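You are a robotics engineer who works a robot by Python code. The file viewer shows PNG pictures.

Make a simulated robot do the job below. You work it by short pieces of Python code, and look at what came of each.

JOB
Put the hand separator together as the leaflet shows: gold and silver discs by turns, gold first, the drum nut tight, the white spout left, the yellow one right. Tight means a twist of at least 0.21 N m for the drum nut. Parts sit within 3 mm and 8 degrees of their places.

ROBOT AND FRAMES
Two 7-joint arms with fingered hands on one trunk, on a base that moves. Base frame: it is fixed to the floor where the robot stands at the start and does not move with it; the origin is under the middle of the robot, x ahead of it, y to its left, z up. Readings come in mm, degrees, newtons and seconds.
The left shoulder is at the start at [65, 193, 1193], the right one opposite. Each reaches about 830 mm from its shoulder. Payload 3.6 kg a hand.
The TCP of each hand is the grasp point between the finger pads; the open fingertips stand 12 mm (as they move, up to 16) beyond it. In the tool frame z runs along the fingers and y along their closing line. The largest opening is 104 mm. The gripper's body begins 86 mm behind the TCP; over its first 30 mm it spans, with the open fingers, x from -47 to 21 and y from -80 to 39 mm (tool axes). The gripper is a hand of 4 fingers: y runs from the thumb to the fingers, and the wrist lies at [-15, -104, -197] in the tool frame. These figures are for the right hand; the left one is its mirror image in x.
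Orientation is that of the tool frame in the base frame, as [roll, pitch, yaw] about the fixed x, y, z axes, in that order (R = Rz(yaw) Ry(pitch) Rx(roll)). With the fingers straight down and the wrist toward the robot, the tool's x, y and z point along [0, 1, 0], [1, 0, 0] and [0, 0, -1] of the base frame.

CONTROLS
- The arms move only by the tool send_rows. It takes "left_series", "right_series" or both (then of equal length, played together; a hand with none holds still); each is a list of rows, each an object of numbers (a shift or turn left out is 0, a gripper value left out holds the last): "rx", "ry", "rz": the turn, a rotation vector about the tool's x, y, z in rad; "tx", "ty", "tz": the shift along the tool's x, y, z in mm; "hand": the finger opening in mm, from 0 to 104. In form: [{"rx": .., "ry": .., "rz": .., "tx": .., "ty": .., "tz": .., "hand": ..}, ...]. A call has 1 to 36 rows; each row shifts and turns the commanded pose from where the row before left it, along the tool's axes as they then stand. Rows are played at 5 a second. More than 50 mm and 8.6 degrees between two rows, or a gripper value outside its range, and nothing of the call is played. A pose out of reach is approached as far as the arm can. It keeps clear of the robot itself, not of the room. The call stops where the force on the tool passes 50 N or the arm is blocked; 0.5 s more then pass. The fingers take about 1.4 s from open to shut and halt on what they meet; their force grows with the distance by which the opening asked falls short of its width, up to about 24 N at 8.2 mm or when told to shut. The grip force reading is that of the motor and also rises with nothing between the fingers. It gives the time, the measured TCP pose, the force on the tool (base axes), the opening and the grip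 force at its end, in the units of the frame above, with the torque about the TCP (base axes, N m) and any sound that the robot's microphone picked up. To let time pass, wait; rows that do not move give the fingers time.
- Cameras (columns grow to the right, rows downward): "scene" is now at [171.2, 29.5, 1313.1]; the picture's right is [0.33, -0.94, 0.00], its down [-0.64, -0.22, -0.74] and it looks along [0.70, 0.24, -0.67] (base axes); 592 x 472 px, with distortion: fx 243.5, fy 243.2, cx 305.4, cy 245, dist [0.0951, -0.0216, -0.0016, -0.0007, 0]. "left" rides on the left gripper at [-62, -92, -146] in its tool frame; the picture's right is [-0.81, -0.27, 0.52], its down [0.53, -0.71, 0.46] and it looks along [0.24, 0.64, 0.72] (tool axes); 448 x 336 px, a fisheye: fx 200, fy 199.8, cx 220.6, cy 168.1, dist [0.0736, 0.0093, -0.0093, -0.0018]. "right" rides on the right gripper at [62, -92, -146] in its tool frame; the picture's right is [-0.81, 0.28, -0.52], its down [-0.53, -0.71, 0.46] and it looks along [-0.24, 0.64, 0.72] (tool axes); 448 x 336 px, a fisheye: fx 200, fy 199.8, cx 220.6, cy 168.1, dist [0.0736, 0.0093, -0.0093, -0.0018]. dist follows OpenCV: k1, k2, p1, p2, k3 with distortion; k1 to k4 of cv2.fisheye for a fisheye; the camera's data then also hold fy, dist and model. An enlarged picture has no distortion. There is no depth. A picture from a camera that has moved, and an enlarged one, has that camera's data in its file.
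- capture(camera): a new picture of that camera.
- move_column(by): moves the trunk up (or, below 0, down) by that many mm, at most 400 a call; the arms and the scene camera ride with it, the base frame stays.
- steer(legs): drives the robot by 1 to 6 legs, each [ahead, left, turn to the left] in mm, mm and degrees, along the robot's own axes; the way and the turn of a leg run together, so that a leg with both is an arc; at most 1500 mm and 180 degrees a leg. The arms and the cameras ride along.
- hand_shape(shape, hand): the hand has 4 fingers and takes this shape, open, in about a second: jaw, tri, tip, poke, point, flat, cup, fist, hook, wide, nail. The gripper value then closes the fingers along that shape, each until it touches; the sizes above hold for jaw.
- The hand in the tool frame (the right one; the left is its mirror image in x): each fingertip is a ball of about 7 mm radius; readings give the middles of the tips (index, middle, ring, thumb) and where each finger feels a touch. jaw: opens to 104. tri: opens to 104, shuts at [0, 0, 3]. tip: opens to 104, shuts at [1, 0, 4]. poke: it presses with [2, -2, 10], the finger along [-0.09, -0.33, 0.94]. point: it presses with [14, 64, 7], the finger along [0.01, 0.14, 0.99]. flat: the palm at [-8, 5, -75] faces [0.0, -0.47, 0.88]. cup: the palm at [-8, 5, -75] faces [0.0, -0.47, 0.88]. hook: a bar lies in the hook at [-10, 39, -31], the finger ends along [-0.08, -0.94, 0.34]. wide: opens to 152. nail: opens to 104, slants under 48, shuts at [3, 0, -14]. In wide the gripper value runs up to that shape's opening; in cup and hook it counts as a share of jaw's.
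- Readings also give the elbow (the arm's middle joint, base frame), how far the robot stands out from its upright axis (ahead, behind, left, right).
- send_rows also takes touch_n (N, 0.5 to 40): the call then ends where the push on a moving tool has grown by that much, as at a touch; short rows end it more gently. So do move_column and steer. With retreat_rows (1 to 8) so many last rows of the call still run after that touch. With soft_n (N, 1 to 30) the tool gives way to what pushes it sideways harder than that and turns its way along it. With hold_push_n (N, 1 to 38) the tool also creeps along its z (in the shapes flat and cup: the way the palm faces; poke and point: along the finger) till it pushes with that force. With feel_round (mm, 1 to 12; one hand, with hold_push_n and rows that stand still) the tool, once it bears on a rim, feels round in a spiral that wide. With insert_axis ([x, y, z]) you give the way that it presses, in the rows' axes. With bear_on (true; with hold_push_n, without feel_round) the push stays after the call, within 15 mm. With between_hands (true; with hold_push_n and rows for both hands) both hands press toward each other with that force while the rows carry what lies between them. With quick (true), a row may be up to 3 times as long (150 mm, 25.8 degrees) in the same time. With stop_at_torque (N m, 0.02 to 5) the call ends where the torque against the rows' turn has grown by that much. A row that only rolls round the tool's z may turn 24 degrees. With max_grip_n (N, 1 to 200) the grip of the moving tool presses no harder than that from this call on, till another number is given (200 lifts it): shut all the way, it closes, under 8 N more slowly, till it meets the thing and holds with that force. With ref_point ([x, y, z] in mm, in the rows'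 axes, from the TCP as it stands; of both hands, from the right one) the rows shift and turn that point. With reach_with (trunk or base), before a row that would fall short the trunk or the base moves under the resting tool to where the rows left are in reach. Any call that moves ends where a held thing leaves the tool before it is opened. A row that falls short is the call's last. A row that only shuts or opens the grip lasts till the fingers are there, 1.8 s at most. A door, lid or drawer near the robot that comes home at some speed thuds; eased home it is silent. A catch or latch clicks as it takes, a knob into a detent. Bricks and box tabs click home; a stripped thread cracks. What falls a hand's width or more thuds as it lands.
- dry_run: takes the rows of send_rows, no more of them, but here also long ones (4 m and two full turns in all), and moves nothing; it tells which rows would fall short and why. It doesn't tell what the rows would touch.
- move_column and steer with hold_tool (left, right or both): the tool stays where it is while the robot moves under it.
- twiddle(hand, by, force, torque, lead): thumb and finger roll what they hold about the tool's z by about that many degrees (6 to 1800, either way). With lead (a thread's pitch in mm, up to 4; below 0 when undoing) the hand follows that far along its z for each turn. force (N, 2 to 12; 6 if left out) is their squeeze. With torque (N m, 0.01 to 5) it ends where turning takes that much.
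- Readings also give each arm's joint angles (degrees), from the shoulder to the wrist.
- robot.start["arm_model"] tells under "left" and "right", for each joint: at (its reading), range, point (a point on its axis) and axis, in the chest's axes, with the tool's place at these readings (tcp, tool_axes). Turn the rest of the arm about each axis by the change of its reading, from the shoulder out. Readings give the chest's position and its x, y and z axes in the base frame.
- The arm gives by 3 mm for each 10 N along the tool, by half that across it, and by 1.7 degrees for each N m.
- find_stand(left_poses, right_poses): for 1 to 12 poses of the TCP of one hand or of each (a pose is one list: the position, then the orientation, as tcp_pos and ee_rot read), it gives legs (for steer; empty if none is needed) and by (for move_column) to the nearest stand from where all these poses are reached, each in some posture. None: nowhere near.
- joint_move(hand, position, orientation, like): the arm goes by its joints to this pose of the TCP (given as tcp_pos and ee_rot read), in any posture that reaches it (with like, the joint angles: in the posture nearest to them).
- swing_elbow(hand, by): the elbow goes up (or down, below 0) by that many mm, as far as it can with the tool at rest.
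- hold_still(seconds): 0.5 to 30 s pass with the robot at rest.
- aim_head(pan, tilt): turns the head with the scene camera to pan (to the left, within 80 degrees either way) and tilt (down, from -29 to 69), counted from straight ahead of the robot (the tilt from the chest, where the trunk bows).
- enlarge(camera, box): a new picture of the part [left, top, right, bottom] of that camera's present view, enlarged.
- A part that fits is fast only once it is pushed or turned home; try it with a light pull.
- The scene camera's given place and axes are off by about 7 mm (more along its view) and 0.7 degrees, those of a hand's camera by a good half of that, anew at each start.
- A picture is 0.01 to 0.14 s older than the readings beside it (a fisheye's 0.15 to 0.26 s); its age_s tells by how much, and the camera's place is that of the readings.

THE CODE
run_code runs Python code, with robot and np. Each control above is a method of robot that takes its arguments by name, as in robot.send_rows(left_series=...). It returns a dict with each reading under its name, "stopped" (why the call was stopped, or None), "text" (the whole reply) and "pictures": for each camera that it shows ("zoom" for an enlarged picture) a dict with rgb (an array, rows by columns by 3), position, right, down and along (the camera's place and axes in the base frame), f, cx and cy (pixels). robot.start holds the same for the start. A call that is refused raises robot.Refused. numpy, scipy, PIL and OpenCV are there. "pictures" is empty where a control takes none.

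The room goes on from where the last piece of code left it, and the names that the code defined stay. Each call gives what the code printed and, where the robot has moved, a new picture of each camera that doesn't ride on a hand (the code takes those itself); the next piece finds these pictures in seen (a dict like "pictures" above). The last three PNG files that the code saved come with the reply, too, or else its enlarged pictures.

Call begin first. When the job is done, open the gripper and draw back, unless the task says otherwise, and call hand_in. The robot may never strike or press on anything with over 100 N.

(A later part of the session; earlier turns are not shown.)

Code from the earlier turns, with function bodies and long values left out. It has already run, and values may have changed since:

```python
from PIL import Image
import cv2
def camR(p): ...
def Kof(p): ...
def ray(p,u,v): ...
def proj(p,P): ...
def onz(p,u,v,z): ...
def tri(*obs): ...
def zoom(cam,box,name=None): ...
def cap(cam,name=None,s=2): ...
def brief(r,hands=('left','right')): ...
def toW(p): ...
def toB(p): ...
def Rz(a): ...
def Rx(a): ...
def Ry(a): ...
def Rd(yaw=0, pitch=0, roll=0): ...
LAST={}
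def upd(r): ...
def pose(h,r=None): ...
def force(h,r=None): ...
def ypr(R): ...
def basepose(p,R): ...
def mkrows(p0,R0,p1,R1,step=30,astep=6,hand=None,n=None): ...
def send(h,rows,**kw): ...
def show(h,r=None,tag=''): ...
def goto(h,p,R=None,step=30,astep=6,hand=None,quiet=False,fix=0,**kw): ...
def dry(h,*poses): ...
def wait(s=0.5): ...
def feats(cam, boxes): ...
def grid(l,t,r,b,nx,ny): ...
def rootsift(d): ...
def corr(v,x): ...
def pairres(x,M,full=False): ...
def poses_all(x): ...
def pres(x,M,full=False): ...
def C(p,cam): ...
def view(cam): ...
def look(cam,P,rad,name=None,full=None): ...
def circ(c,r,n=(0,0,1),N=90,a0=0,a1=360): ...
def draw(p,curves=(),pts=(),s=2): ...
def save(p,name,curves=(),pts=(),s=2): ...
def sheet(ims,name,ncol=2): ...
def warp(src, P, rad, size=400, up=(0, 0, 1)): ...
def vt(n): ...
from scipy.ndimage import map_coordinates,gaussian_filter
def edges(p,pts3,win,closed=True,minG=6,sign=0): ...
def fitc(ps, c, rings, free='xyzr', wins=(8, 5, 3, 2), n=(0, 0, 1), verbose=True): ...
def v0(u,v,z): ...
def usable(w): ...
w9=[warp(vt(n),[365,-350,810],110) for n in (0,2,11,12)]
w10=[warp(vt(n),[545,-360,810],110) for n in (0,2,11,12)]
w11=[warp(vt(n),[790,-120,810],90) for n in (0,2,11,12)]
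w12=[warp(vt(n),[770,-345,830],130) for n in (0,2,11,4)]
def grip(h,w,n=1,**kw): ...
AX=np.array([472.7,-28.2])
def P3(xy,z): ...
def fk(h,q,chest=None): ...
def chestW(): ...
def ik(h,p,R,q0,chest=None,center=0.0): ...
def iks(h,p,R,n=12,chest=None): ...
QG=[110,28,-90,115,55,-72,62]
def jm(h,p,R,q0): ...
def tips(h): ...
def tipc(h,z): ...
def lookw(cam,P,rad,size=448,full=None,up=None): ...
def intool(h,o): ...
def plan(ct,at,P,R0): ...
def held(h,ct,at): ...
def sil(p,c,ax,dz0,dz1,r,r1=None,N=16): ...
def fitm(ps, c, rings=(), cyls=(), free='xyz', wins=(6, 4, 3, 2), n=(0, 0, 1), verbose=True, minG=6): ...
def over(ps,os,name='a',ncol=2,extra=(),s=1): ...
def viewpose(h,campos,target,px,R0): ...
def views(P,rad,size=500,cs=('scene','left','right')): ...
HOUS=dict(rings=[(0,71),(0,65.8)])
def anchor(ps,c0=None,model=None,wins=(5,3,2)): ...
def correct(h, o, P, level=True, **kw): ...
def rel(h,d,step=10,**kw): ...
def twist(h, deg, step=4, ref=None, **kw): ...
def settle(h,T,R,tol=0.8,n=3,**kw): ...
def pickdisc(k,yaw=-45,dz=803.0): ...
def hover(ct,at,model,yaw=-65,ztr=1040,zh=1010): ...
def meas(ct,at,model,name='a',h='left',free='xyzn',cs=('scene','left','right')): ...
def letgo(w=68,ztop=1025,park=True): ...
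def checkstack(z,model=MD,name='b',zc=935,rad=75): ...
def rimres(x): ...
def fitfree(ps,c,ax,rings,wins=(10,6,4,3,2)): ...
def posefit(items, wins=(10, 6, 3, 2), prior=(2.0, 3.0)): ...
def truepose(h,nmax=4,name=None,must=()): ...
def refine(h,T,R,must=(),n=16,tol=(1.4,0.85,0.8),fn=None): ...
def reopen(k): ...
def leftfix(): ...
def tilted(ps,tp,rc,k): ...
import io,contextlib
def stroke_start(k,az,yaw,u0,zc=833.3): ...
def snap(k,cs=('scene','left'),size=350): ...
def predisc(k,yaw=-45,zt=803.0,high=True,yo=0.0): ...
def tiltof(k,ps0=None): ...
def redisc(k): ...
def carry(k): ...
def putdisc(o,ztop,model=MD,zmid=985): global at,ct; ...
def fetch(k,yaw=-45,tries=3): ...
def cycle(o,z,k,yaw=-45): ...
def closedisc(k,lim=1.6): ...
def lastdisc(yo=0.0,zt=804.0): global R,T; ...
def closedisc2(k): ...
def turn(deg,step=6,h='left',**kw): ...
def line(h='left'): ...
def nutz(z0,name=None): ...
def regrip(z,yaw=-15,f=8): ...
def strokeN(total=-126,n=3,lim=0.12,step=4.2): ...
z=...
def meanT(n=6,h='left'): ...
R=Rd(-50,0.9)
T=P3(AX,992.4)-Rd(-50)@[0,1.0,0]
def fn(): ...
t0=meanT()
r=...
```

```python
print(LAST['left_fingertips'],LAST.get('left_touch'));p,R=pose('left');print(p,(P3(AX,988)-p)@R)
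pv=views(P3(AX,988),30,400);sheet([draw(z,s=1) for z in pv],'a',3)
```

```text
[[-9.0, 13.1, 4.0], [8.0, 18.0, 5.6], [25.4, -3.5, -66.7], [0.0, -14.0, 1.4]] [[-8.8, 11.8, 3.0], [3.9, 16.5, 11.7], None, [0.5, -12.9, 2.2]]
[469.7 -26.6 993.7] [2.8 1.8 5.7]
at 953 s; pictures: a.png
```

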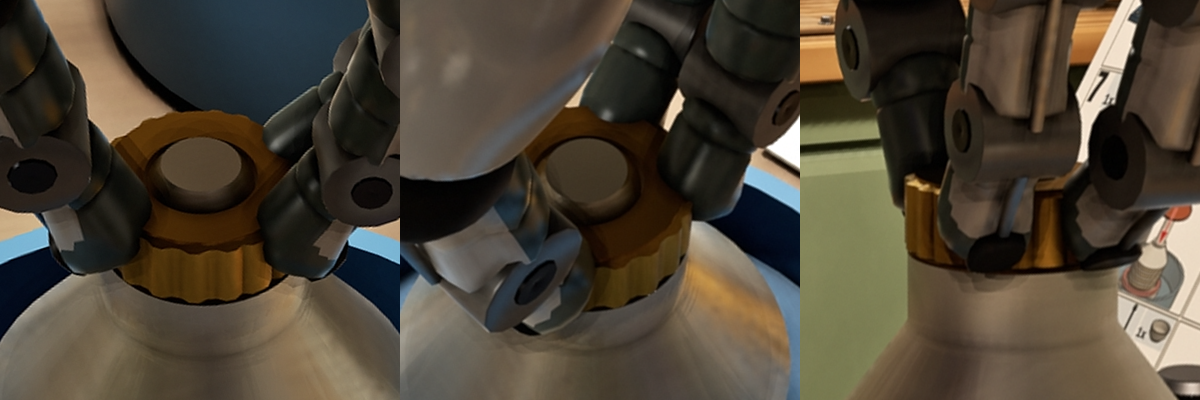

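```python
def knurl():
    z=lookw('scene',P3(AX,988),25,500);o=fitm(z,P3(AX,994.4),[(0,6.1)],free='xy',wins=(10,5,3),verbose=False);c=o['c']
    a=np.arange(110,250,0.5);g=cv2.cvtColor(z['rgb'],cv2.COLOR_RGB2GRAY).astype(float);prof=0
    for zz in(983,985,987,989):
        uv=proj(z,np.stack([c[0]+15.9*np.cos(np.radians(a)),c[1]+15.9*np.sin(np.radians(a)),np.full(len(a),zz)],1));prof=prof+map_coordinates(g,[uv[:,1],uv[:,0]],order=1)
    prof=np.log(prof+20);prof=prof-gaussian_filter(prof,20);w=np.exp(-0.5*((a-185)/18)**2)
    sp_={n:np.sum(prof*w*np.exp(-1j*n*np.radians(a))) for n in(16,18,20,22,24)}
    return sp_,z
turn(10,3);grip('left',46,1)
R=Rd(-70,0.9);T=P3(AX,993.2)-Rd(-70)@[0,1.0,0]
goto('left',T-[0.3,-0.7,-0.4],R,astep=7,quiet=True)
print(refine('left',T,R,fn=fn,tol=(0.9,1.0,0.6)))
sp0,z0=knurl();print({n:(round(abs(v),1),round(-np.degrees(np.angle(v))/n,1)) for n,v in sp0.items()})
t0=meanT();print('zero',t0)
grip('left',34,1,max_grip_n=20);r=grip('left',0,4,max_grip_n=20);print(r.get('left_touch'));line();ims=[draw(z0,s=1)]
for i in range(8):
    r=turn(-5,2.5);t=meanT(4)-t0;sp_,z_=knurl();print(round(ypr(pose('left')[1])[0]),round(t,3),force('left')[0],LAST['left_finger_gap'],LAST.get('left_touch'),{n:round(-np.degrees(np.angle(sp_[n]))/n,1) for n in(18,20)},[l for l in r['text'].split('\n') if 'sound' in l])
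    if t>0.27: break
ims.append(draw(z_,s=1));sheet(ims,'a')
```

```text
err tool [-0.2  1.1  0.3]
     err tool [0.7 0.3 0.6]
     err tool [-2.2 -0.4 -0.6]
     err tool [-1.8 -0.5 -0.1]
     err tool [-1.8 -0.4 -0.2]
     err tool [ 1.6 -0.6  0.9]
     err tool [ 0.2 -0.8 -0.6]
True
{16: (np.float64(3.7), np.float64(11.0)), 18: (np.float64(6.5), np.float64(-8.9)), 20: (np.float64(7.0), np.float64(-6.9)), 22: (np.float64(5.4), np.float64(-5.2)), 24: (np.float64(3.3), np.float64(-3.4))}
zero -0.006666666666666668
[[-6.3, 12.7, 2.7], [9.7, 15.2, 4.3], None, [-0.4, -13.7, 3.4]]
p=[471.3 -27.3 992.2] ypr=[-69.7   0.7   0.1] F=[-0.5 -0.5 -0.6] Tz=0.00 gap=23.2 gf=16.8 []
-75 0.024 [-0.4  0.7  0. ] 22.2 [[-6.5, 12.6, 3.0], [7.2, 15.1, 4.2], None, [0.3, -14.2, 2.7]] {18: np.float64(9.0), 20: np.float64(-8.9)} []
-80 0.092 [-2.   0.5  0.7] 22.5 [[-6.3, 13.1, 3.0], [8.0, 14.5, 2.6], None, [0.5, -14.0, 2.9]] {18: np.float64(7.5), 20: np.float64(7.8)} []
-85 0.234 [-2.6  1.  -0.5] 22.4 [[-7.0, 13.0, 2.8], [7.0, 15.3, 2.8], None, [0.5, -14.6, 3.5]] {18: np.float64(5.4), 20: np.float64(6.0)} []
-90 0.262 [-2.9 -0.5 -0.7] 22.5 [[-7.0, 13.6, 3.4], [6.6, 13.8, 3.2], None, [-0.1, -14.4, 2.7]] {18: np.float64(-0.4), 20: np.float64(0.6)} []
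-94 0.294 [-3.1 -0.5 -0.7] 21.4 [[-7.0, 12.5, 3.4], [8.3, 15.0, 2.6], None, [0.8, -14.0, 2.9]] {18: np.float64(-4.3), 20: np.float64(-3.6)} []
at 985 s; pictures: scene, a.png
```

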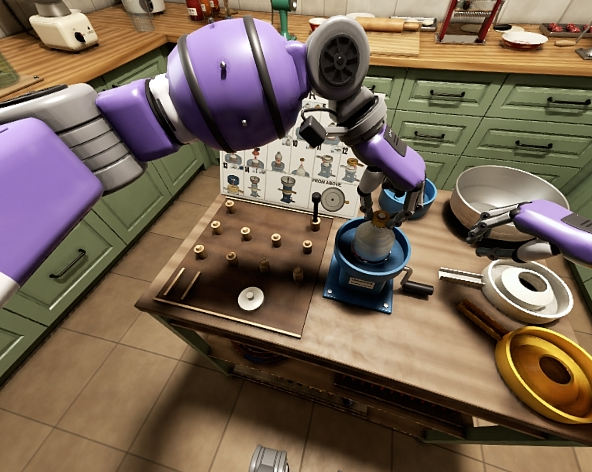

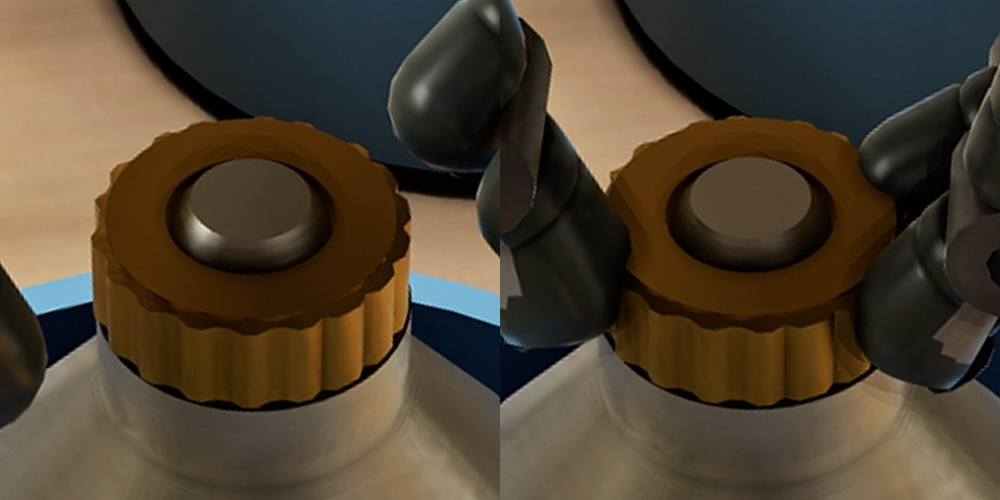

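```python
print('torque',meanT(6)-t0)
send('left',[{'hand':30.},{'hand':46.},{},{}]);print(force('left'))
sp1,_=knurl();print({n:round(-np.degrees(np.angle(sp1[n]))/n,1) for n in(18,20)})
rel('left',[0,0,45],step=8,touch_n=5,quiet=True)
goto('left',[440,300,1050],Rd(-50),quiet=True)
o=checkstack(980.5,dict(rings=[(-71,35.3,60)],cyls=[(-58,-38,35.3),(-8,-1,16)]),zc=950,rad=80);print(nutz(992.3))
```

```text
torque 0.2783333333333333
(array([-0.5, -0.3, -0.3]), array([ 0., -0., -0.]))
{18: np.float64(-1.8), 20: np.float64(-0.6)}
anchor [([0.2, 0.0, 0.2], 172), ([0.9, -0.4, 0.0], 137)]
c [473.3 -28.6 979.9] tilt [0.1 0. ] med 0.25 N 200
anchor [([0.2, 0.1, 0.2], 172), ([0.8, -0.4, 0.0], 127)]
c [472.9 -28.2 991.8] tilt [0. 0.] med 0.27 N 149
991.8342061506066
at 995 s; pictures: scene, b.png
```

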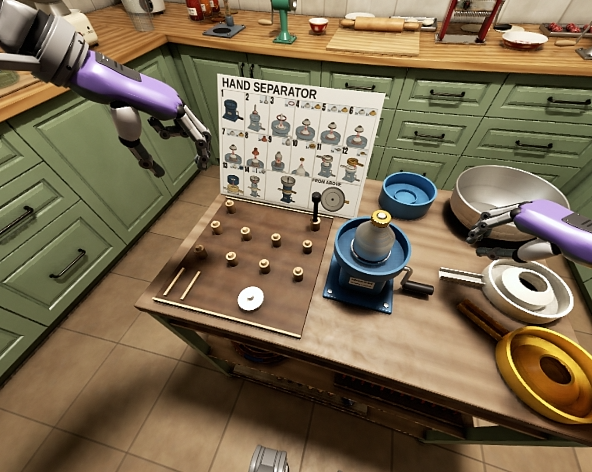

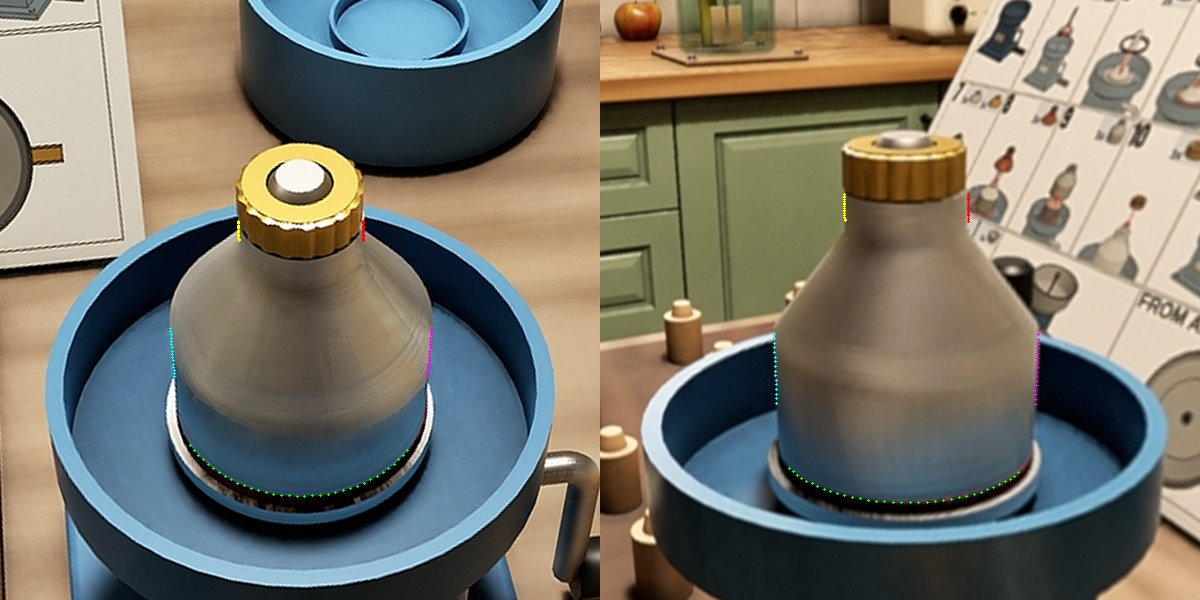

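```python
def ortho(p,origin,ex,ey,w,h,res):
    uu,vv=np.meshgrid(np.arange(int(w*res))/res,np.arange(int(h*res))/res)
    X=np.array(origin)+uu[...,None]*np.array(ex)+vv[...,None]*np.array(ey);uv=proj(p,X.reshape(-1,3)).reshape(*uu.shape,2).astype(np.float32)
    return Image.fromarray(cv2.remap(p['rgb'],uv[...,0],uv[...,1],cv2.INTER_CUBIC))
def lf(y,z): return np.array([666.43+0.016*(y-230)+0.577*(z-790),y,z])
ex=lf(0,900)-lf(1,900);ey=lf(0,899)-lf(0,900);ey/=np.linalg.norm(ey)
z=look('scene',lf(130,880),150);im=ortho(z,lf(290,965),ex,ey,290,215,3.5);im.save('a.png')
zb=[look(c,P3(AX,795),100) for c in('scene',)]
zb=look('scene',P3(AX+[0,0],790),110);ortho(zb,[572.7,71.8,789],[0,-1,0],[-1,0,0],200,200,3).save('b.png')
```

```text
at 995 s; pictures: a.png, b.png
```

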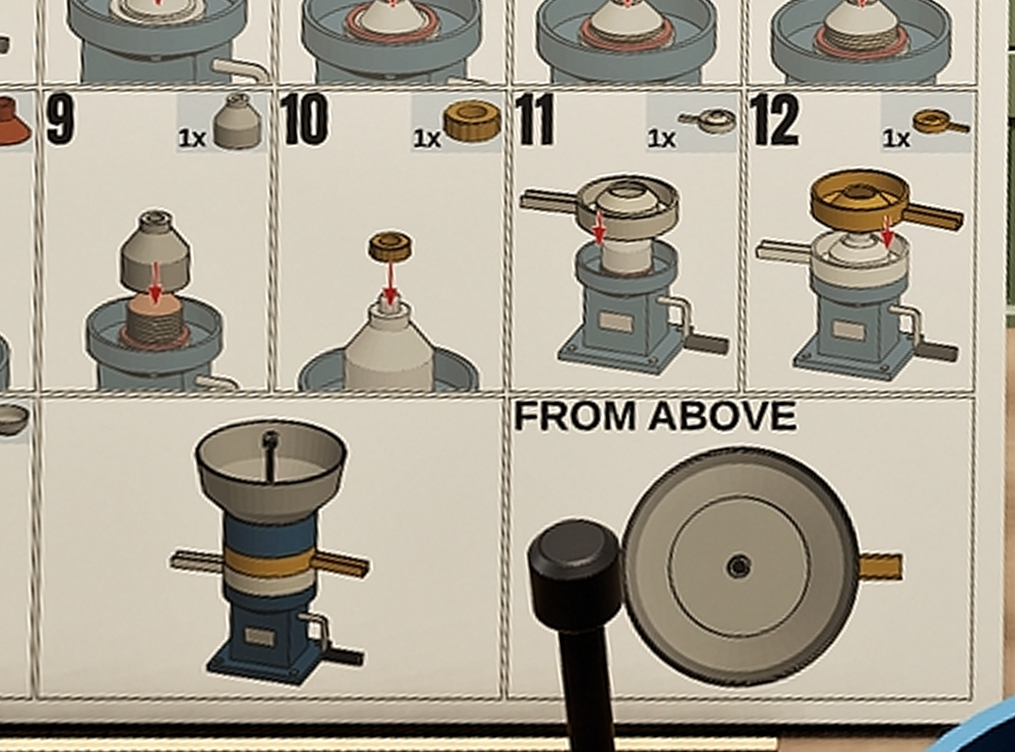

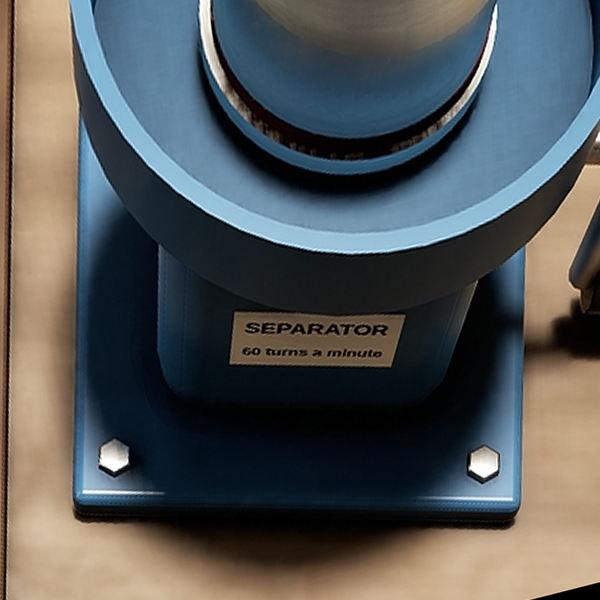

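```python
def t3(ws,uv): 
    X,res=tri(*[(w,u,v) for w,(u,v) in zip(ws,uv)]);print(X,res);return X
X=t3(w9[:3],[(210,190),(211,190),(214,203)])
w9=[warp(vt(n),X-[0,0,10],90,500) for n in (0,2,11)]
oy=fitc(w9,X,[(0,71),(0,66)],wins=(8,5,3,2));oy2=fitc(w9,oy['c'],[(0,21)],free='zr',wins=(8,5,3,2));oy3=fitc(w9,oy['c']-[0,0,25],[(0,46,40,200)],free='zr',wins=(10,5,3,2));oy4=fitc(w9[:2],oy['c']-[0,0,28],[(0,71,80,160)],free='z',wins=(10,5,3,2))
X=t3(w10[:3],[(222,215),(223,214),(205,227)])
w10=[warp(vt(n),X-[0,0,10],90,500) for n in (0,2,11)]
ow=fitc(w10,X,[(0,71),(0,66)],wins=(8,5,3,2));ow2=fitc(w10,ow['c']+[0,0,16],[(0,26)],free='zr',wins=(10,5,3,2));ow3=fitc(w10,ow['c']-[0,0,5],[(0,44,80,200)],free='zr',wins=(10,5,3,2));ow4=fitc(w10[:2],ow['c']-[0,0,32],[(0,71,100,180)],free='z',wins=(10,5,3,2))
sheet([draw(w,oy['curves']+oy2['curves']+oy3['curves']+oy4['curves'],s=1) for w in w9]+[draw(w,ow['curves']+ow2['curves']+ow3['curves']+ow4['curves'],s=1) for w in w10],'a',3)
X=t3(w11,[(215,185),(213,188),(180,193),(198,199)])
oc=fitc(w11,X,[(0,71),(0,66)],wins=(8,5,3,2));oc2=fitc(w11,oc['c']-[0,0,28],[(0,31),(0,29)],free='zr',wins=(10,4,2,2));oc3=fitc(w11,oc['c']-[0,0,36],[(0,66,-50,50)],free='z',wins=(10,5,3,2));oc4=fitc(w11[:2],oc['c']-[0,0,60],[(0,71,130,220)],free='z',wins=(10,5,3,2))
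X=t3(w12[:3],[(208,171),(210,174),(187,187)]);X2=t3(w12[:3],[(208,250),(206,250),(186,250)])
ob=fitc(w12[:3],[X2[0],X2[1],X[2]],[(0,118)],wins=(10,5,3,2))
sheet([draw(w,oc['curves']+oc2['curves']+oc3['curves']+oc4['curves'],s=1) for w in w11]+[draw(w,ob['curves'],[X2],s=1) for w in w12],'b',4)
```

```text
[ 361.5 -356.9  812.9] [0.7 0.1 0.8]
c [ 362.2 -356.9  816.9] r [71.2 65.9] dz [0. 0.] tilt [0. 0.] med 0.25 N 424
c [ 362.2 -356.9  811.8] r [20.8] dz [0.] tilt [0. 0.] med 0.25 N 218
c [ 362.2 -356.9  787.7] r [46.8] dz [0.] tilt [0. 0.] med 0.25 N 190
c [ 362.2 -356.9  784.8] r [71.] dz [0.] tilt [0. 0.] med 0.25 N 145
[ 527.8 -361.   809.7] [0.6 0.7 0.1]
c [ 525.9 -359.7  814.9] r [69.2 68.2] dz [0. 0.] tilt [0. 0.] med 0.51 N 207
c [ 525.9 -359.7  830.4] r [23.7] dz [0.] tilt [0. 0.] med 0.43 N 137
c [ 525.9 -359.7  812.4] r [43.1] dz [0.] tilt [0. 0.] med 0.40 N 168
c [ 525.9 -359.7  786.2] r [71.] dz [0.] tilt [0. 0.] med 0.69 N 130
[ 763.6 -121.5  835.9] [0.4 0.7 0.5 0.6]
c [ 763.2 -122.2  838.1] r [68.7 68.6] dz [0. 0.] tilt [0. 0.] med 0.44 N 450
c [ 763.2 -122.2  810.6] r [30. 30.] dz [0. 0.] tilt [0. 0.] med 0.40 N 525
c [ 763.2 -122.2  803.8] r [66.] dz [0.] tilt [0. 0.] med 0.26 N 280
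c [ 763.2 -122.2  780.3] r [71.] dz [0.] tilt [0. 0.] med 0.48 N 129
[ 741.9 -336.1  868.5] [1.4 0.9 1.5]
[ 743.8 -335.5  809.6] [0.6 0.3 0.4]
c [ 742.8 -334.9  876. ] r [115.1] dz [0.] tilt [0. 0.] med 0.35 N 180
at 995 s; pictures: a.png, b.png
```

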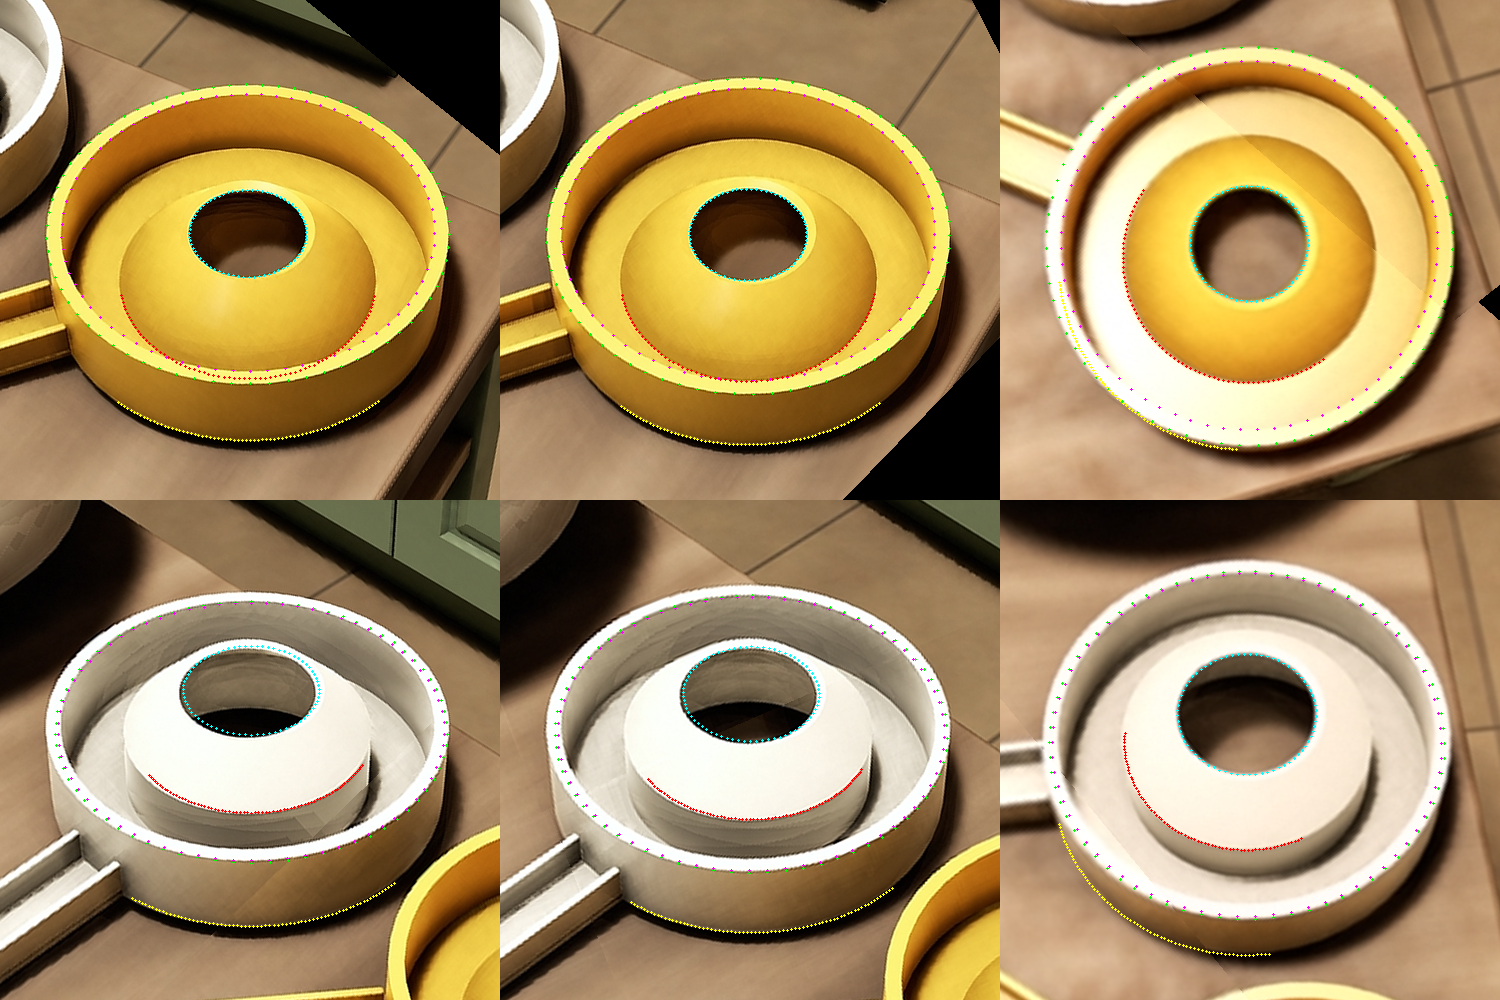

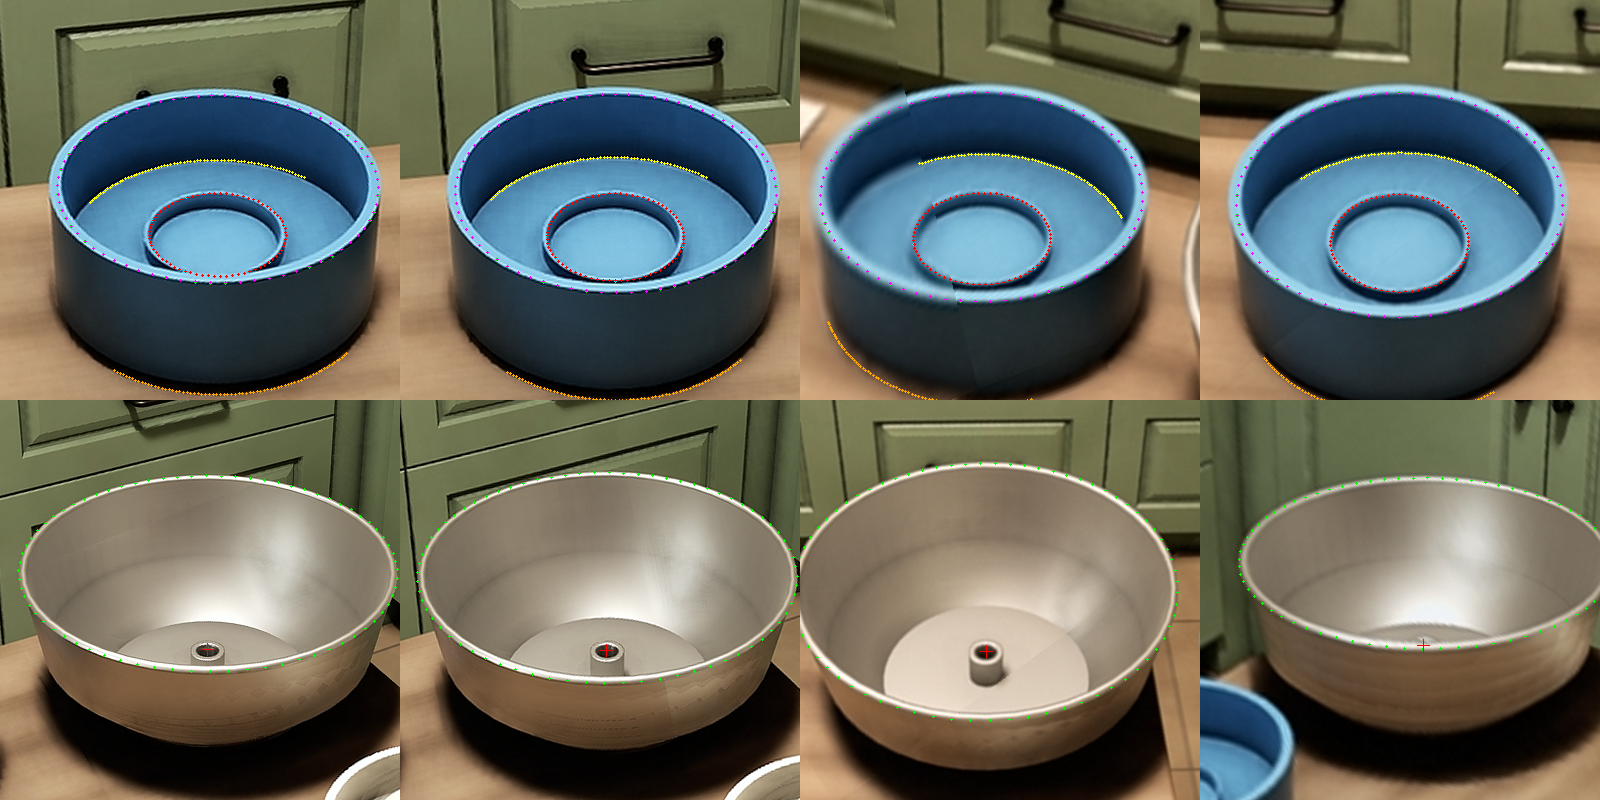

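```python
print(LAST['right_joint angles'])
rel('right',[0,-60,80],step=25,quiet=True)
goto('right',[500,-330,1060],Rd(45),step=30,quiet=True);print(LAST['right_joint angles'])
for nm,p,ys in [('white',[526,-360,800],(20,45,70)),('yellow',[362,-357,800],(20,45,100,120,150)),('ax',P3(AX,940),(-60,-40,-10,20,45,70)),('axhi',P3(AX,1070),(-60,-40,-10,20,45,70)),('cham',[763,-122,820],(0,20,45))]:
    for yaw in ys:
        q,e,mg,el=ik('right',np.array(p,float),Rd(yaw),QG,center=1);print(nm,yaw,np.round(q),'err',round(e),'margin',round(mg),el)
```

```text
[-58.1, 102.1, 59.7, 116.5, 122.0, -5.6, -39.0]
[-36.0, 104.1, 67.1, 97.9, 113.3, -60.0, -27.6]
white 20 [ 73.  69. -70.  88.  76. -32.  -1.] err 0 margin 56 [ 173.3 -472.4 1108.7]
white 45 [ 66.  62. -55.  75. 101. -48. -51.] err 0 margin 63 [ 185.9 -456.7 1080.7]
white 70 [ 76.  55. -59.  58. 111. -67. -84.] err 0 margin 48 [ 228.3 -431.6 1078.1]
yellow 20 [ 78.  93. -96. 119.  38. -17.  39.] err 0 margin 25 [  72.9 -504.9 1186.3]
yellow 45 [ 76.  91. -90. 109. 113. -21. -53.] err 0 margin 35 [  83.7 -504.2 1180.6]
yellow 100 [  73.   77.  -76.   89.  122.  -66. -105.] err 0 margin 42 [ 142.5 -489.1 1135.4]
yellow 120 [  84.   72.  -87.   85.  119.  -77. -118.] err 0 margin 38 [ 173.9 -478.4 1132. ]
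yellow 150 [  97.   64. -102.   83.  113.  -87. -137.] err 0 margin 28 [ 216.  -460.2 1139.2]
ax -60 [ 131.    7. -118.  101.   83.  -95.  152.] err 0 margin 20 [ 370.  -201.7 1266.2]
ax -40 [ 130.   13. -116.  110.   70.  -92.  139.] err 0 margin 23 [ 368.8 -235.  1258.7]
ax -10 [ 121.   26. -108.  120.   51.  -86.  110.] err 0 margin 24 [ 357.  -303.  1216.9]
ax 20 [108.  38. -93. 123.  46. -72.  71.] err 0 margin 21 [ 325.5 -361.6 1158.9]
ax 45 [105.  43. -89. 118.  59. -57.  37.] err 0 margin 26 [ 308.3 -383.6 1150.8]
ax 70 [103.  43. -85. 109.  83. -53.  -5.] err 0 margin 35 [ 307.7 -382.9 1144.8]
axhi -60 [ 150.    8. -115.  101.   99.  -97.  142.] err 0 margin 18 [ 331.1 -208.4 1360.5]
axhi -40 [ 147.   15. -110.  110.   86.  -94.  129.] err 0 margin 21 [ 333.7 -246.3 1347.5]
axhi -10 [ 139.   27. -101.  120.   72.  -88.  103.] err 0 margin 24 [ 333.6 -309.8 1305.8]
axhi 20 [126.  38. -87. 122.  68. -78.  67.] err 0 margin 22 [ 324.  -361.2 1243.8]
axhi 45 [119.  43. -81. 118.  78. -68.  34.] err 0 margin 26 [ 313.5 -381.2 1217.2]
axhi 70 [116.  42. -78. 109.  96. -65.  -3.] err 0 margin 35 [ 315.5 -379.5 1204.9]
cham 0 [  97.   -4. -102.    2.   94.  -35.   10.] err 34 margin 0 [ 364.2 -194.1 1104. ]
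cham 20 [ 96.  -1. -84.   2. 100. -37. -27.] err 46 margin 0 [ 360.3 -209.6 1093.6]
cham 45 [ 94.  11. -76.  22. 103. -46. -49.] err 73 margin 20 [ 362.6 -170.6 1101.2]
at 997 s; pictures: scene
```

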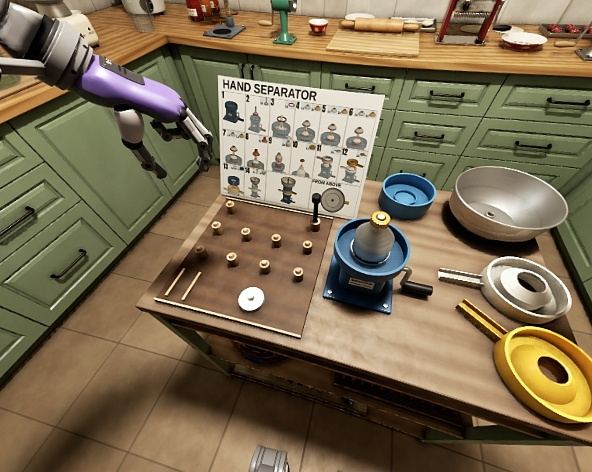

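```python
goto('right',[560,-300,1100],Rd(45),step=30,quiet=True)
jm('right',[560,-300,1100],Rd(45),QG)
goto('right',[560,-250,1030],Rd(70),step=30,quiet=True);print(LAST['right_joint angles'])
upd(robot.aim_head(pan=-15,tilt=50))
upd(robot.hand_shape(shape='wide',hand='right'));ims=[]
for w in (152,140):
    r=grip('right',w,3);print(w,r['right_finger_gap'],r['right_fingertips'])
    p,R=pose('right');z=lookw('scene',p+R@[0,0,-45],115,600);ims.append(draw(z,tipc('right',z),[p],s=1))
ims.append(draw(view('right'),s=1).resize((600,450)))
sheet(ims,'a',3)
```

```text
ik [118.  63. -74.  84. 104. -73. -24.] 1.8327989021073465e-13 41.511324869562785 [ 230.4 -457.2 1210.5]
[right] t=1003.2 p=[ 559.2 -298.7 1100.1] ypr=[45.  -0.  -0.2] F=[ 0.4 -0.3  0.4] T=[0.01, 0.01, 0.01] gap=10.1 gf=0.0 stop=None
[-12.5, 125.6, 35.7, 84.6, 139.5, -52.5, -38.3]
[-33.7, 129.2, 49.5, 78.1, 145.3, -58.2, -64.3]
152 151.6 [[5.4, 81.7, -14.7], [-11.9, 82.5, -12.9], [-27.4, 82.8, -16.8], [0.2, -84.2, -15.5]]
140 140.4 [[7.0, 75.9, -9.5], [-10.5, 76.9, -7.6], [-28.0, 78.2, -11.9], [0.2, -78.6, -8.8]]
at 1009 s; pictures: scene, a.png
```

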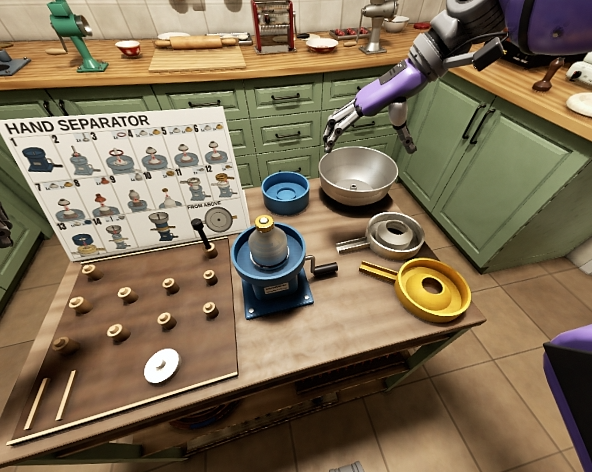

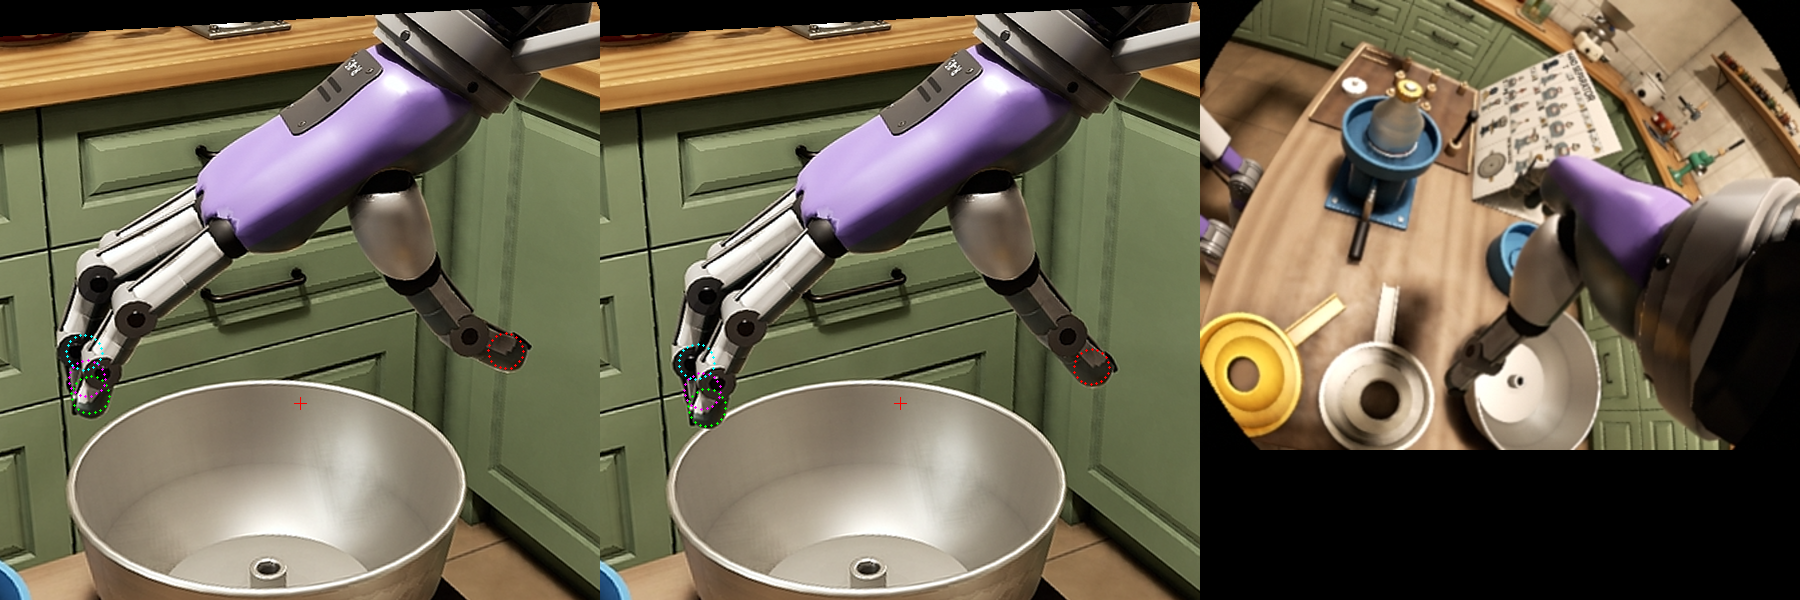

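```python
upd(robot.hand_shape(shape='tri',hand='right'));grip('right',30,1)
goto('right',[480,-330,1080],Rd(55),step=30,quiet=True)
jm('right',[480,-330,1080],Rd(55),[108.2,76.4,-65.4,96.7,111.2,-76.3,-34.8])
goto('right',[520,-400,960],Rd(55),step=30,quiet=True);wait(0.5);print(LAST['right_joint angles'])
pw=[lookw(c,[526,-300,805],140,700) for c in('scene','right')]
py=[lookw(c,[385,-305,805],140,700) for c in('scene','right')]
sheet([draw(z,s=1) for z in pw+py],'a',2)
```

```text
ik [111.  77. -68.  96. 112. -76. -35.] 1.8149588737388495e-13 39.029343345637685 [ 162.6 -489.1 1194.7]
[right] t=1018.0 p=[ 479.4 -330.6 1079.8] ypr=[55.2 -0.  -0.1] F=[ 1.3 -0.4  0.7] T=[-0.01, 0.03, 0.02] gap=29.3 gf=0.0 stop=None
[103.6, 76.4, -60.7, 96.8, 110.2, -77.1, -34.7]
[90.4, 71.3, -62.8, 76.0, 112.2, -69.1, -57.4]
at 1020 s; pictures: scene, a.png
```

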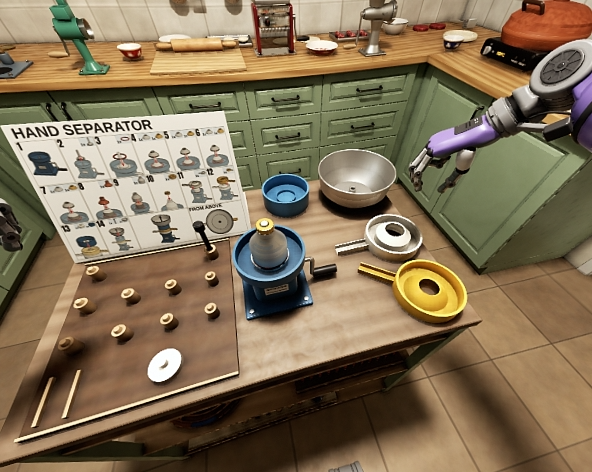

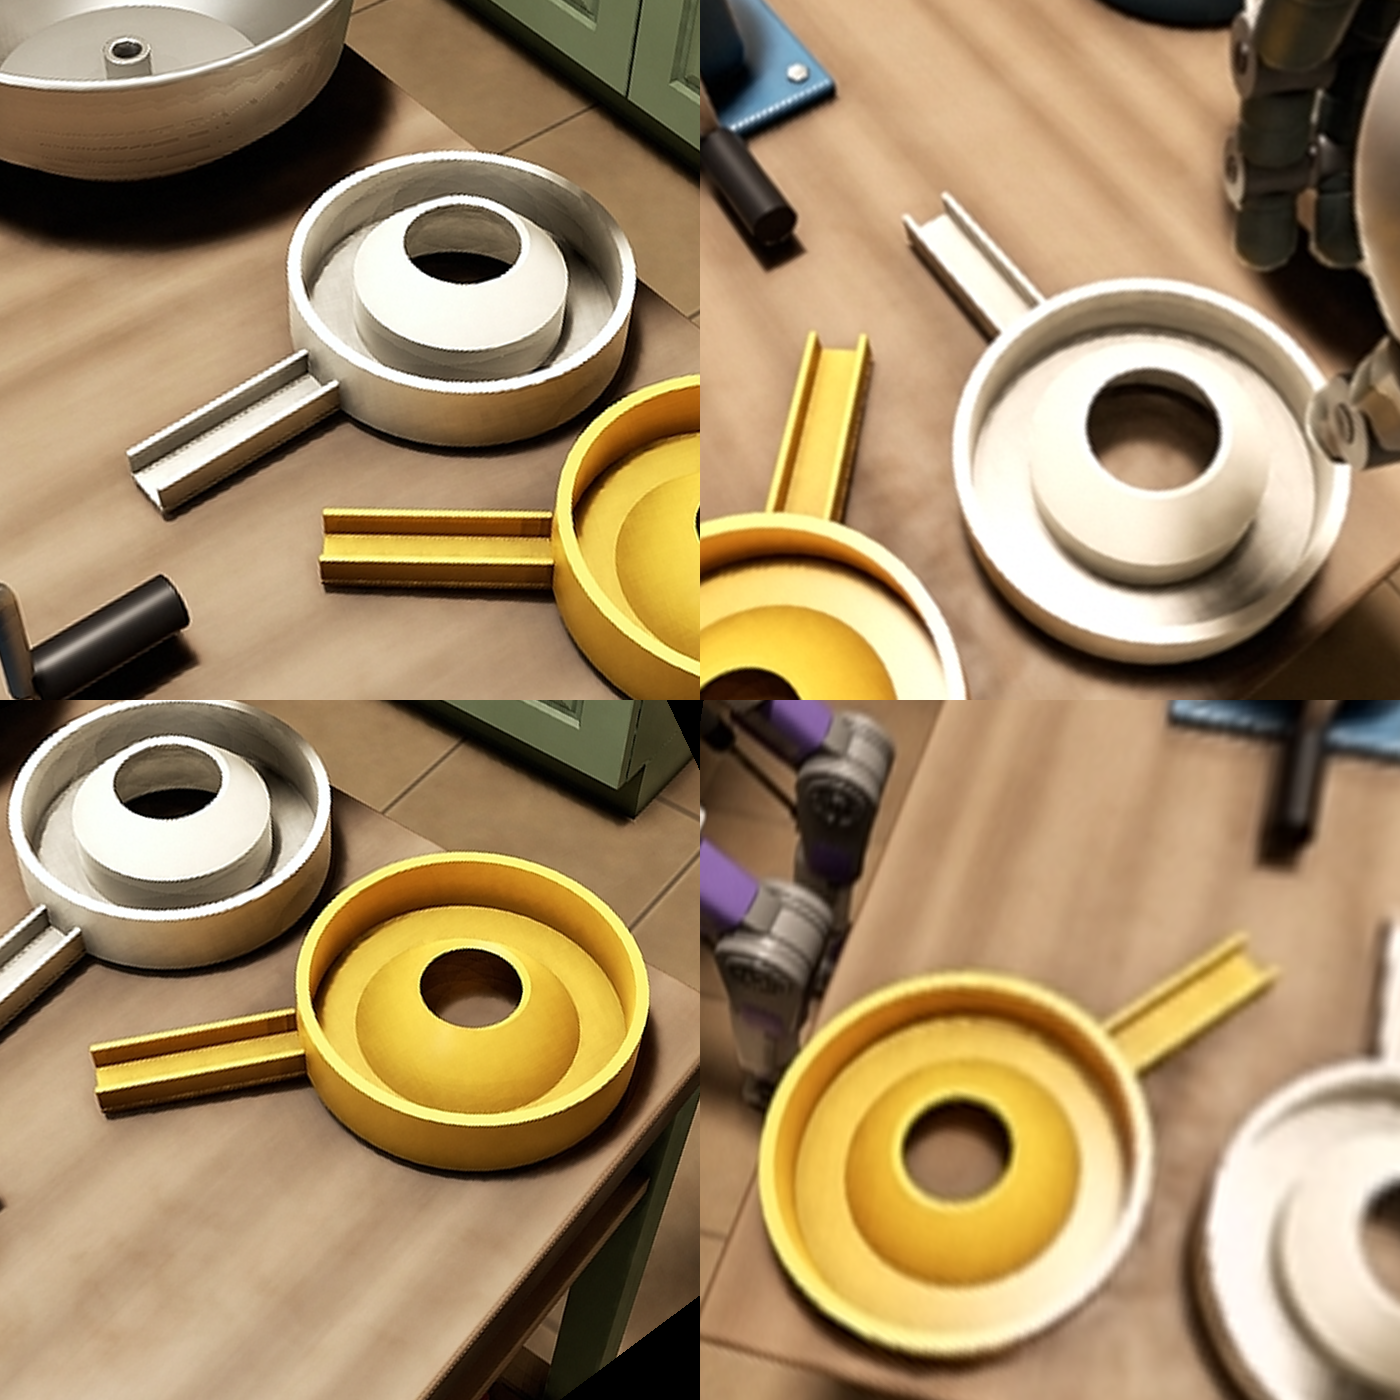

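```python
def t2(ps,a,b): 
    X,res=tri((ps[0],*a),(ps[1],b[0]-700,b[1]));print(X,res);return X
oy=fitm(py,[362.2,-356.9,816.9],[(0,71),(0,66),(-5.1,20.8)],wins=(5,3,2))
ow=fitm(pw,[527,-360,816],[(14,24.5)],wins=(8,5,3,2));ow=fitc(pw,ow['c']+[0,0,0],[(0,71),(0,66)],free='xyz',wins=(5,3,2));ow2=fitc(pw,ow['c']+[0,0,14],[(0,24.5)],free='zr',wins=(8,5,3,2));ow3=fitc(pw,ow['c']-[0,0,4],[(0,43,100,260)],free='zr',wins=(6,4,3,2));ow4=fitc(pw,ow['c']-[0,0,28],[(0,43,150,250)],free='z',wins=(6,4,3,2))
print('white channel');a1=t2(pw,(129,450),(946,194));a2=t2(pw,(160,489),(907,216));b1=t2(pw,(306,353),(1042,299));b2=t2(pw,(336,384),(1003,330))
print('yellow channel');c1=t2(pw,(324,511),(866,336));c2=t2(pw,(320,558),(814,335));d1=t2(pw,(552,515),(833,519));d2=t2(pw,(552,565),(770,511))
WH=ow['c'];YE=oy['c']
for cen,e in((WH,(a1+a2)/2),(YE,(c1+c2)/2)): print('az',np.degrees(np.arctan2(*(e-cen)[1::-1])),'len',np.linalg.norm((e-cen)[:2]),'dz',(e-cen)[2])
sheet([draw(z,ow['curves']+ow2['curves']+ow3['curves']+ow4['curves'],s=1) for z in pw],'a')
```

```text
c [ 361.6 -355.5  818. ] tilt [0. 0.] med 0.26 N 471
c [ 528.  -358.6  814. ] tilt [0. 0.] med 0.35 N 95
c [ 526.8 -358.3  817.8] r [71. 66.] dz [0. 0.] tilt [0. 0.] med 0.30 N 263
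c [ 526.8 -358.3  829.3] r [23.7] dz [0.] tilt [0. 0.] med 0.22 N 146
c [ 526.8 -358.3  812.8] r [44.] dz [0.] tilt [0. 0.] med 0.01 N 120
c [ 526.8 -358.3  785.9] r [43.] dz [0.] tilt [0. 0.] med 0.68 N 105
white channel
[ 540.4 -204.1  799.5] [0. 0.]
[ 519.2 -203.4  798. ] [0.8 0.8]
[ 534.2 -282.5  809.7] [2.2 2.2]
[ 514.6 -283.1  807.1] [1.3 1.3]
yellow channel
[ 472.1 -245.7  798.1] [0.2 0.2]
[ 455.7 -231.7  797.7] [0.2 0.2]
[ 419.  -308.5  801.5] [2.5 2.5]
[ 402.1 -292.4  802.5] [2.7 2.7]
az 88.91118676677375 len 154.6630156119301 dz -19.012449868612862
az 48.784012334972466 len 155.27044687287614 dz -20.128789065442902
at 1020 s; pictures: a.png
```

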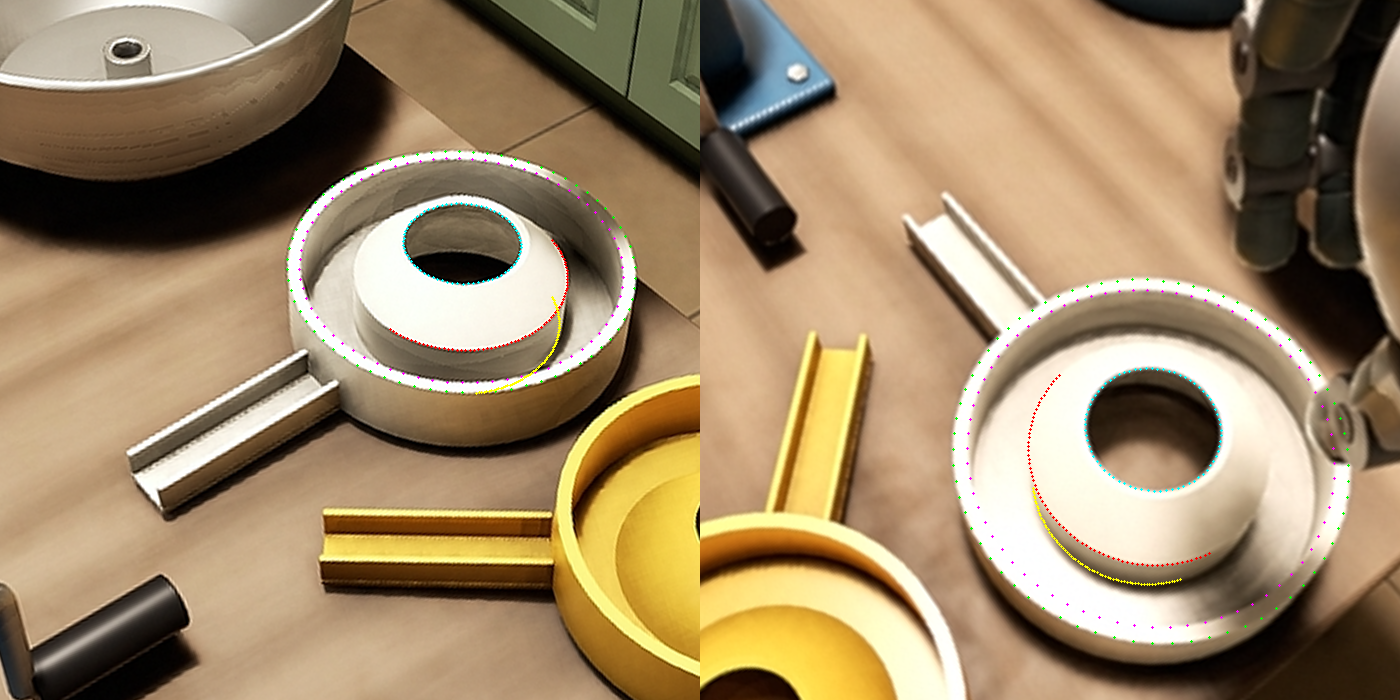

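```python
def ev(a): return np.array([np.cos(np.radians(a)),np.sin(np.radians(a)),0.])
def rimpose(c,yaw,depth=10,pitch=10,r=68.5):
    R=Rd(yaw,pitch);return np.array(c,float)-r*ev(yaw)-[0,0,depth]-R@[0,0,3.5],R
WH=np.array([526.8,-358.5,817.3])
T,R=rimpose(WH,55);T2,R2=rimpose(P3(AX,951.5),55)
print(T,dry('right',(T+[0,0,60],R),(T,R),(T+[0,0,240],R),(T2+[0,0,100],R2),(T2,R2)).split('\n')[0])
goto('right',T+[0,0,90],R,hand=14,quiet=True);goto('right',T+[0,0,28],R,step=10,quiet=True);wait(0.5)
RIM=[(0,71),(0,66)]
def handerr(h,c,rings,T,rad=85,name='a'):
    f=lookw(h,c-[0,0,8],rad,600);p,Rr=pose(h)
    x,app=posefit([(f,c,rings)],prior=(2,1.0));pt=p+x[:3]+np.cross(x[3:]/1000,p-f['position'])
    if name:
        g=lookw('scene',(c+p)/2,rad,600);cv=[circ(c+[0,0,q[0]],q[1]) for q in rings];sheet([draw(g,cv+tipc(h,g),s=1),draw(app(f,x),cv,s=1)],name)
    return T-pt
print(handerr('right',WH,RIM+[(11.5,23.7)],T+[0,0,28]),T+[0,0,28]-pose('right')[0])
```

```text
[ 487.2 -415.1  810.7] every row is in reach
posefit [-0.2  0.8  0.1 -0.   0.2  0. ] med 0.21 N 75
[ 0.5 -0.7  0.4] [0.3 0.1 0.4]
at 1024 s; pictures: scene, a.png
```

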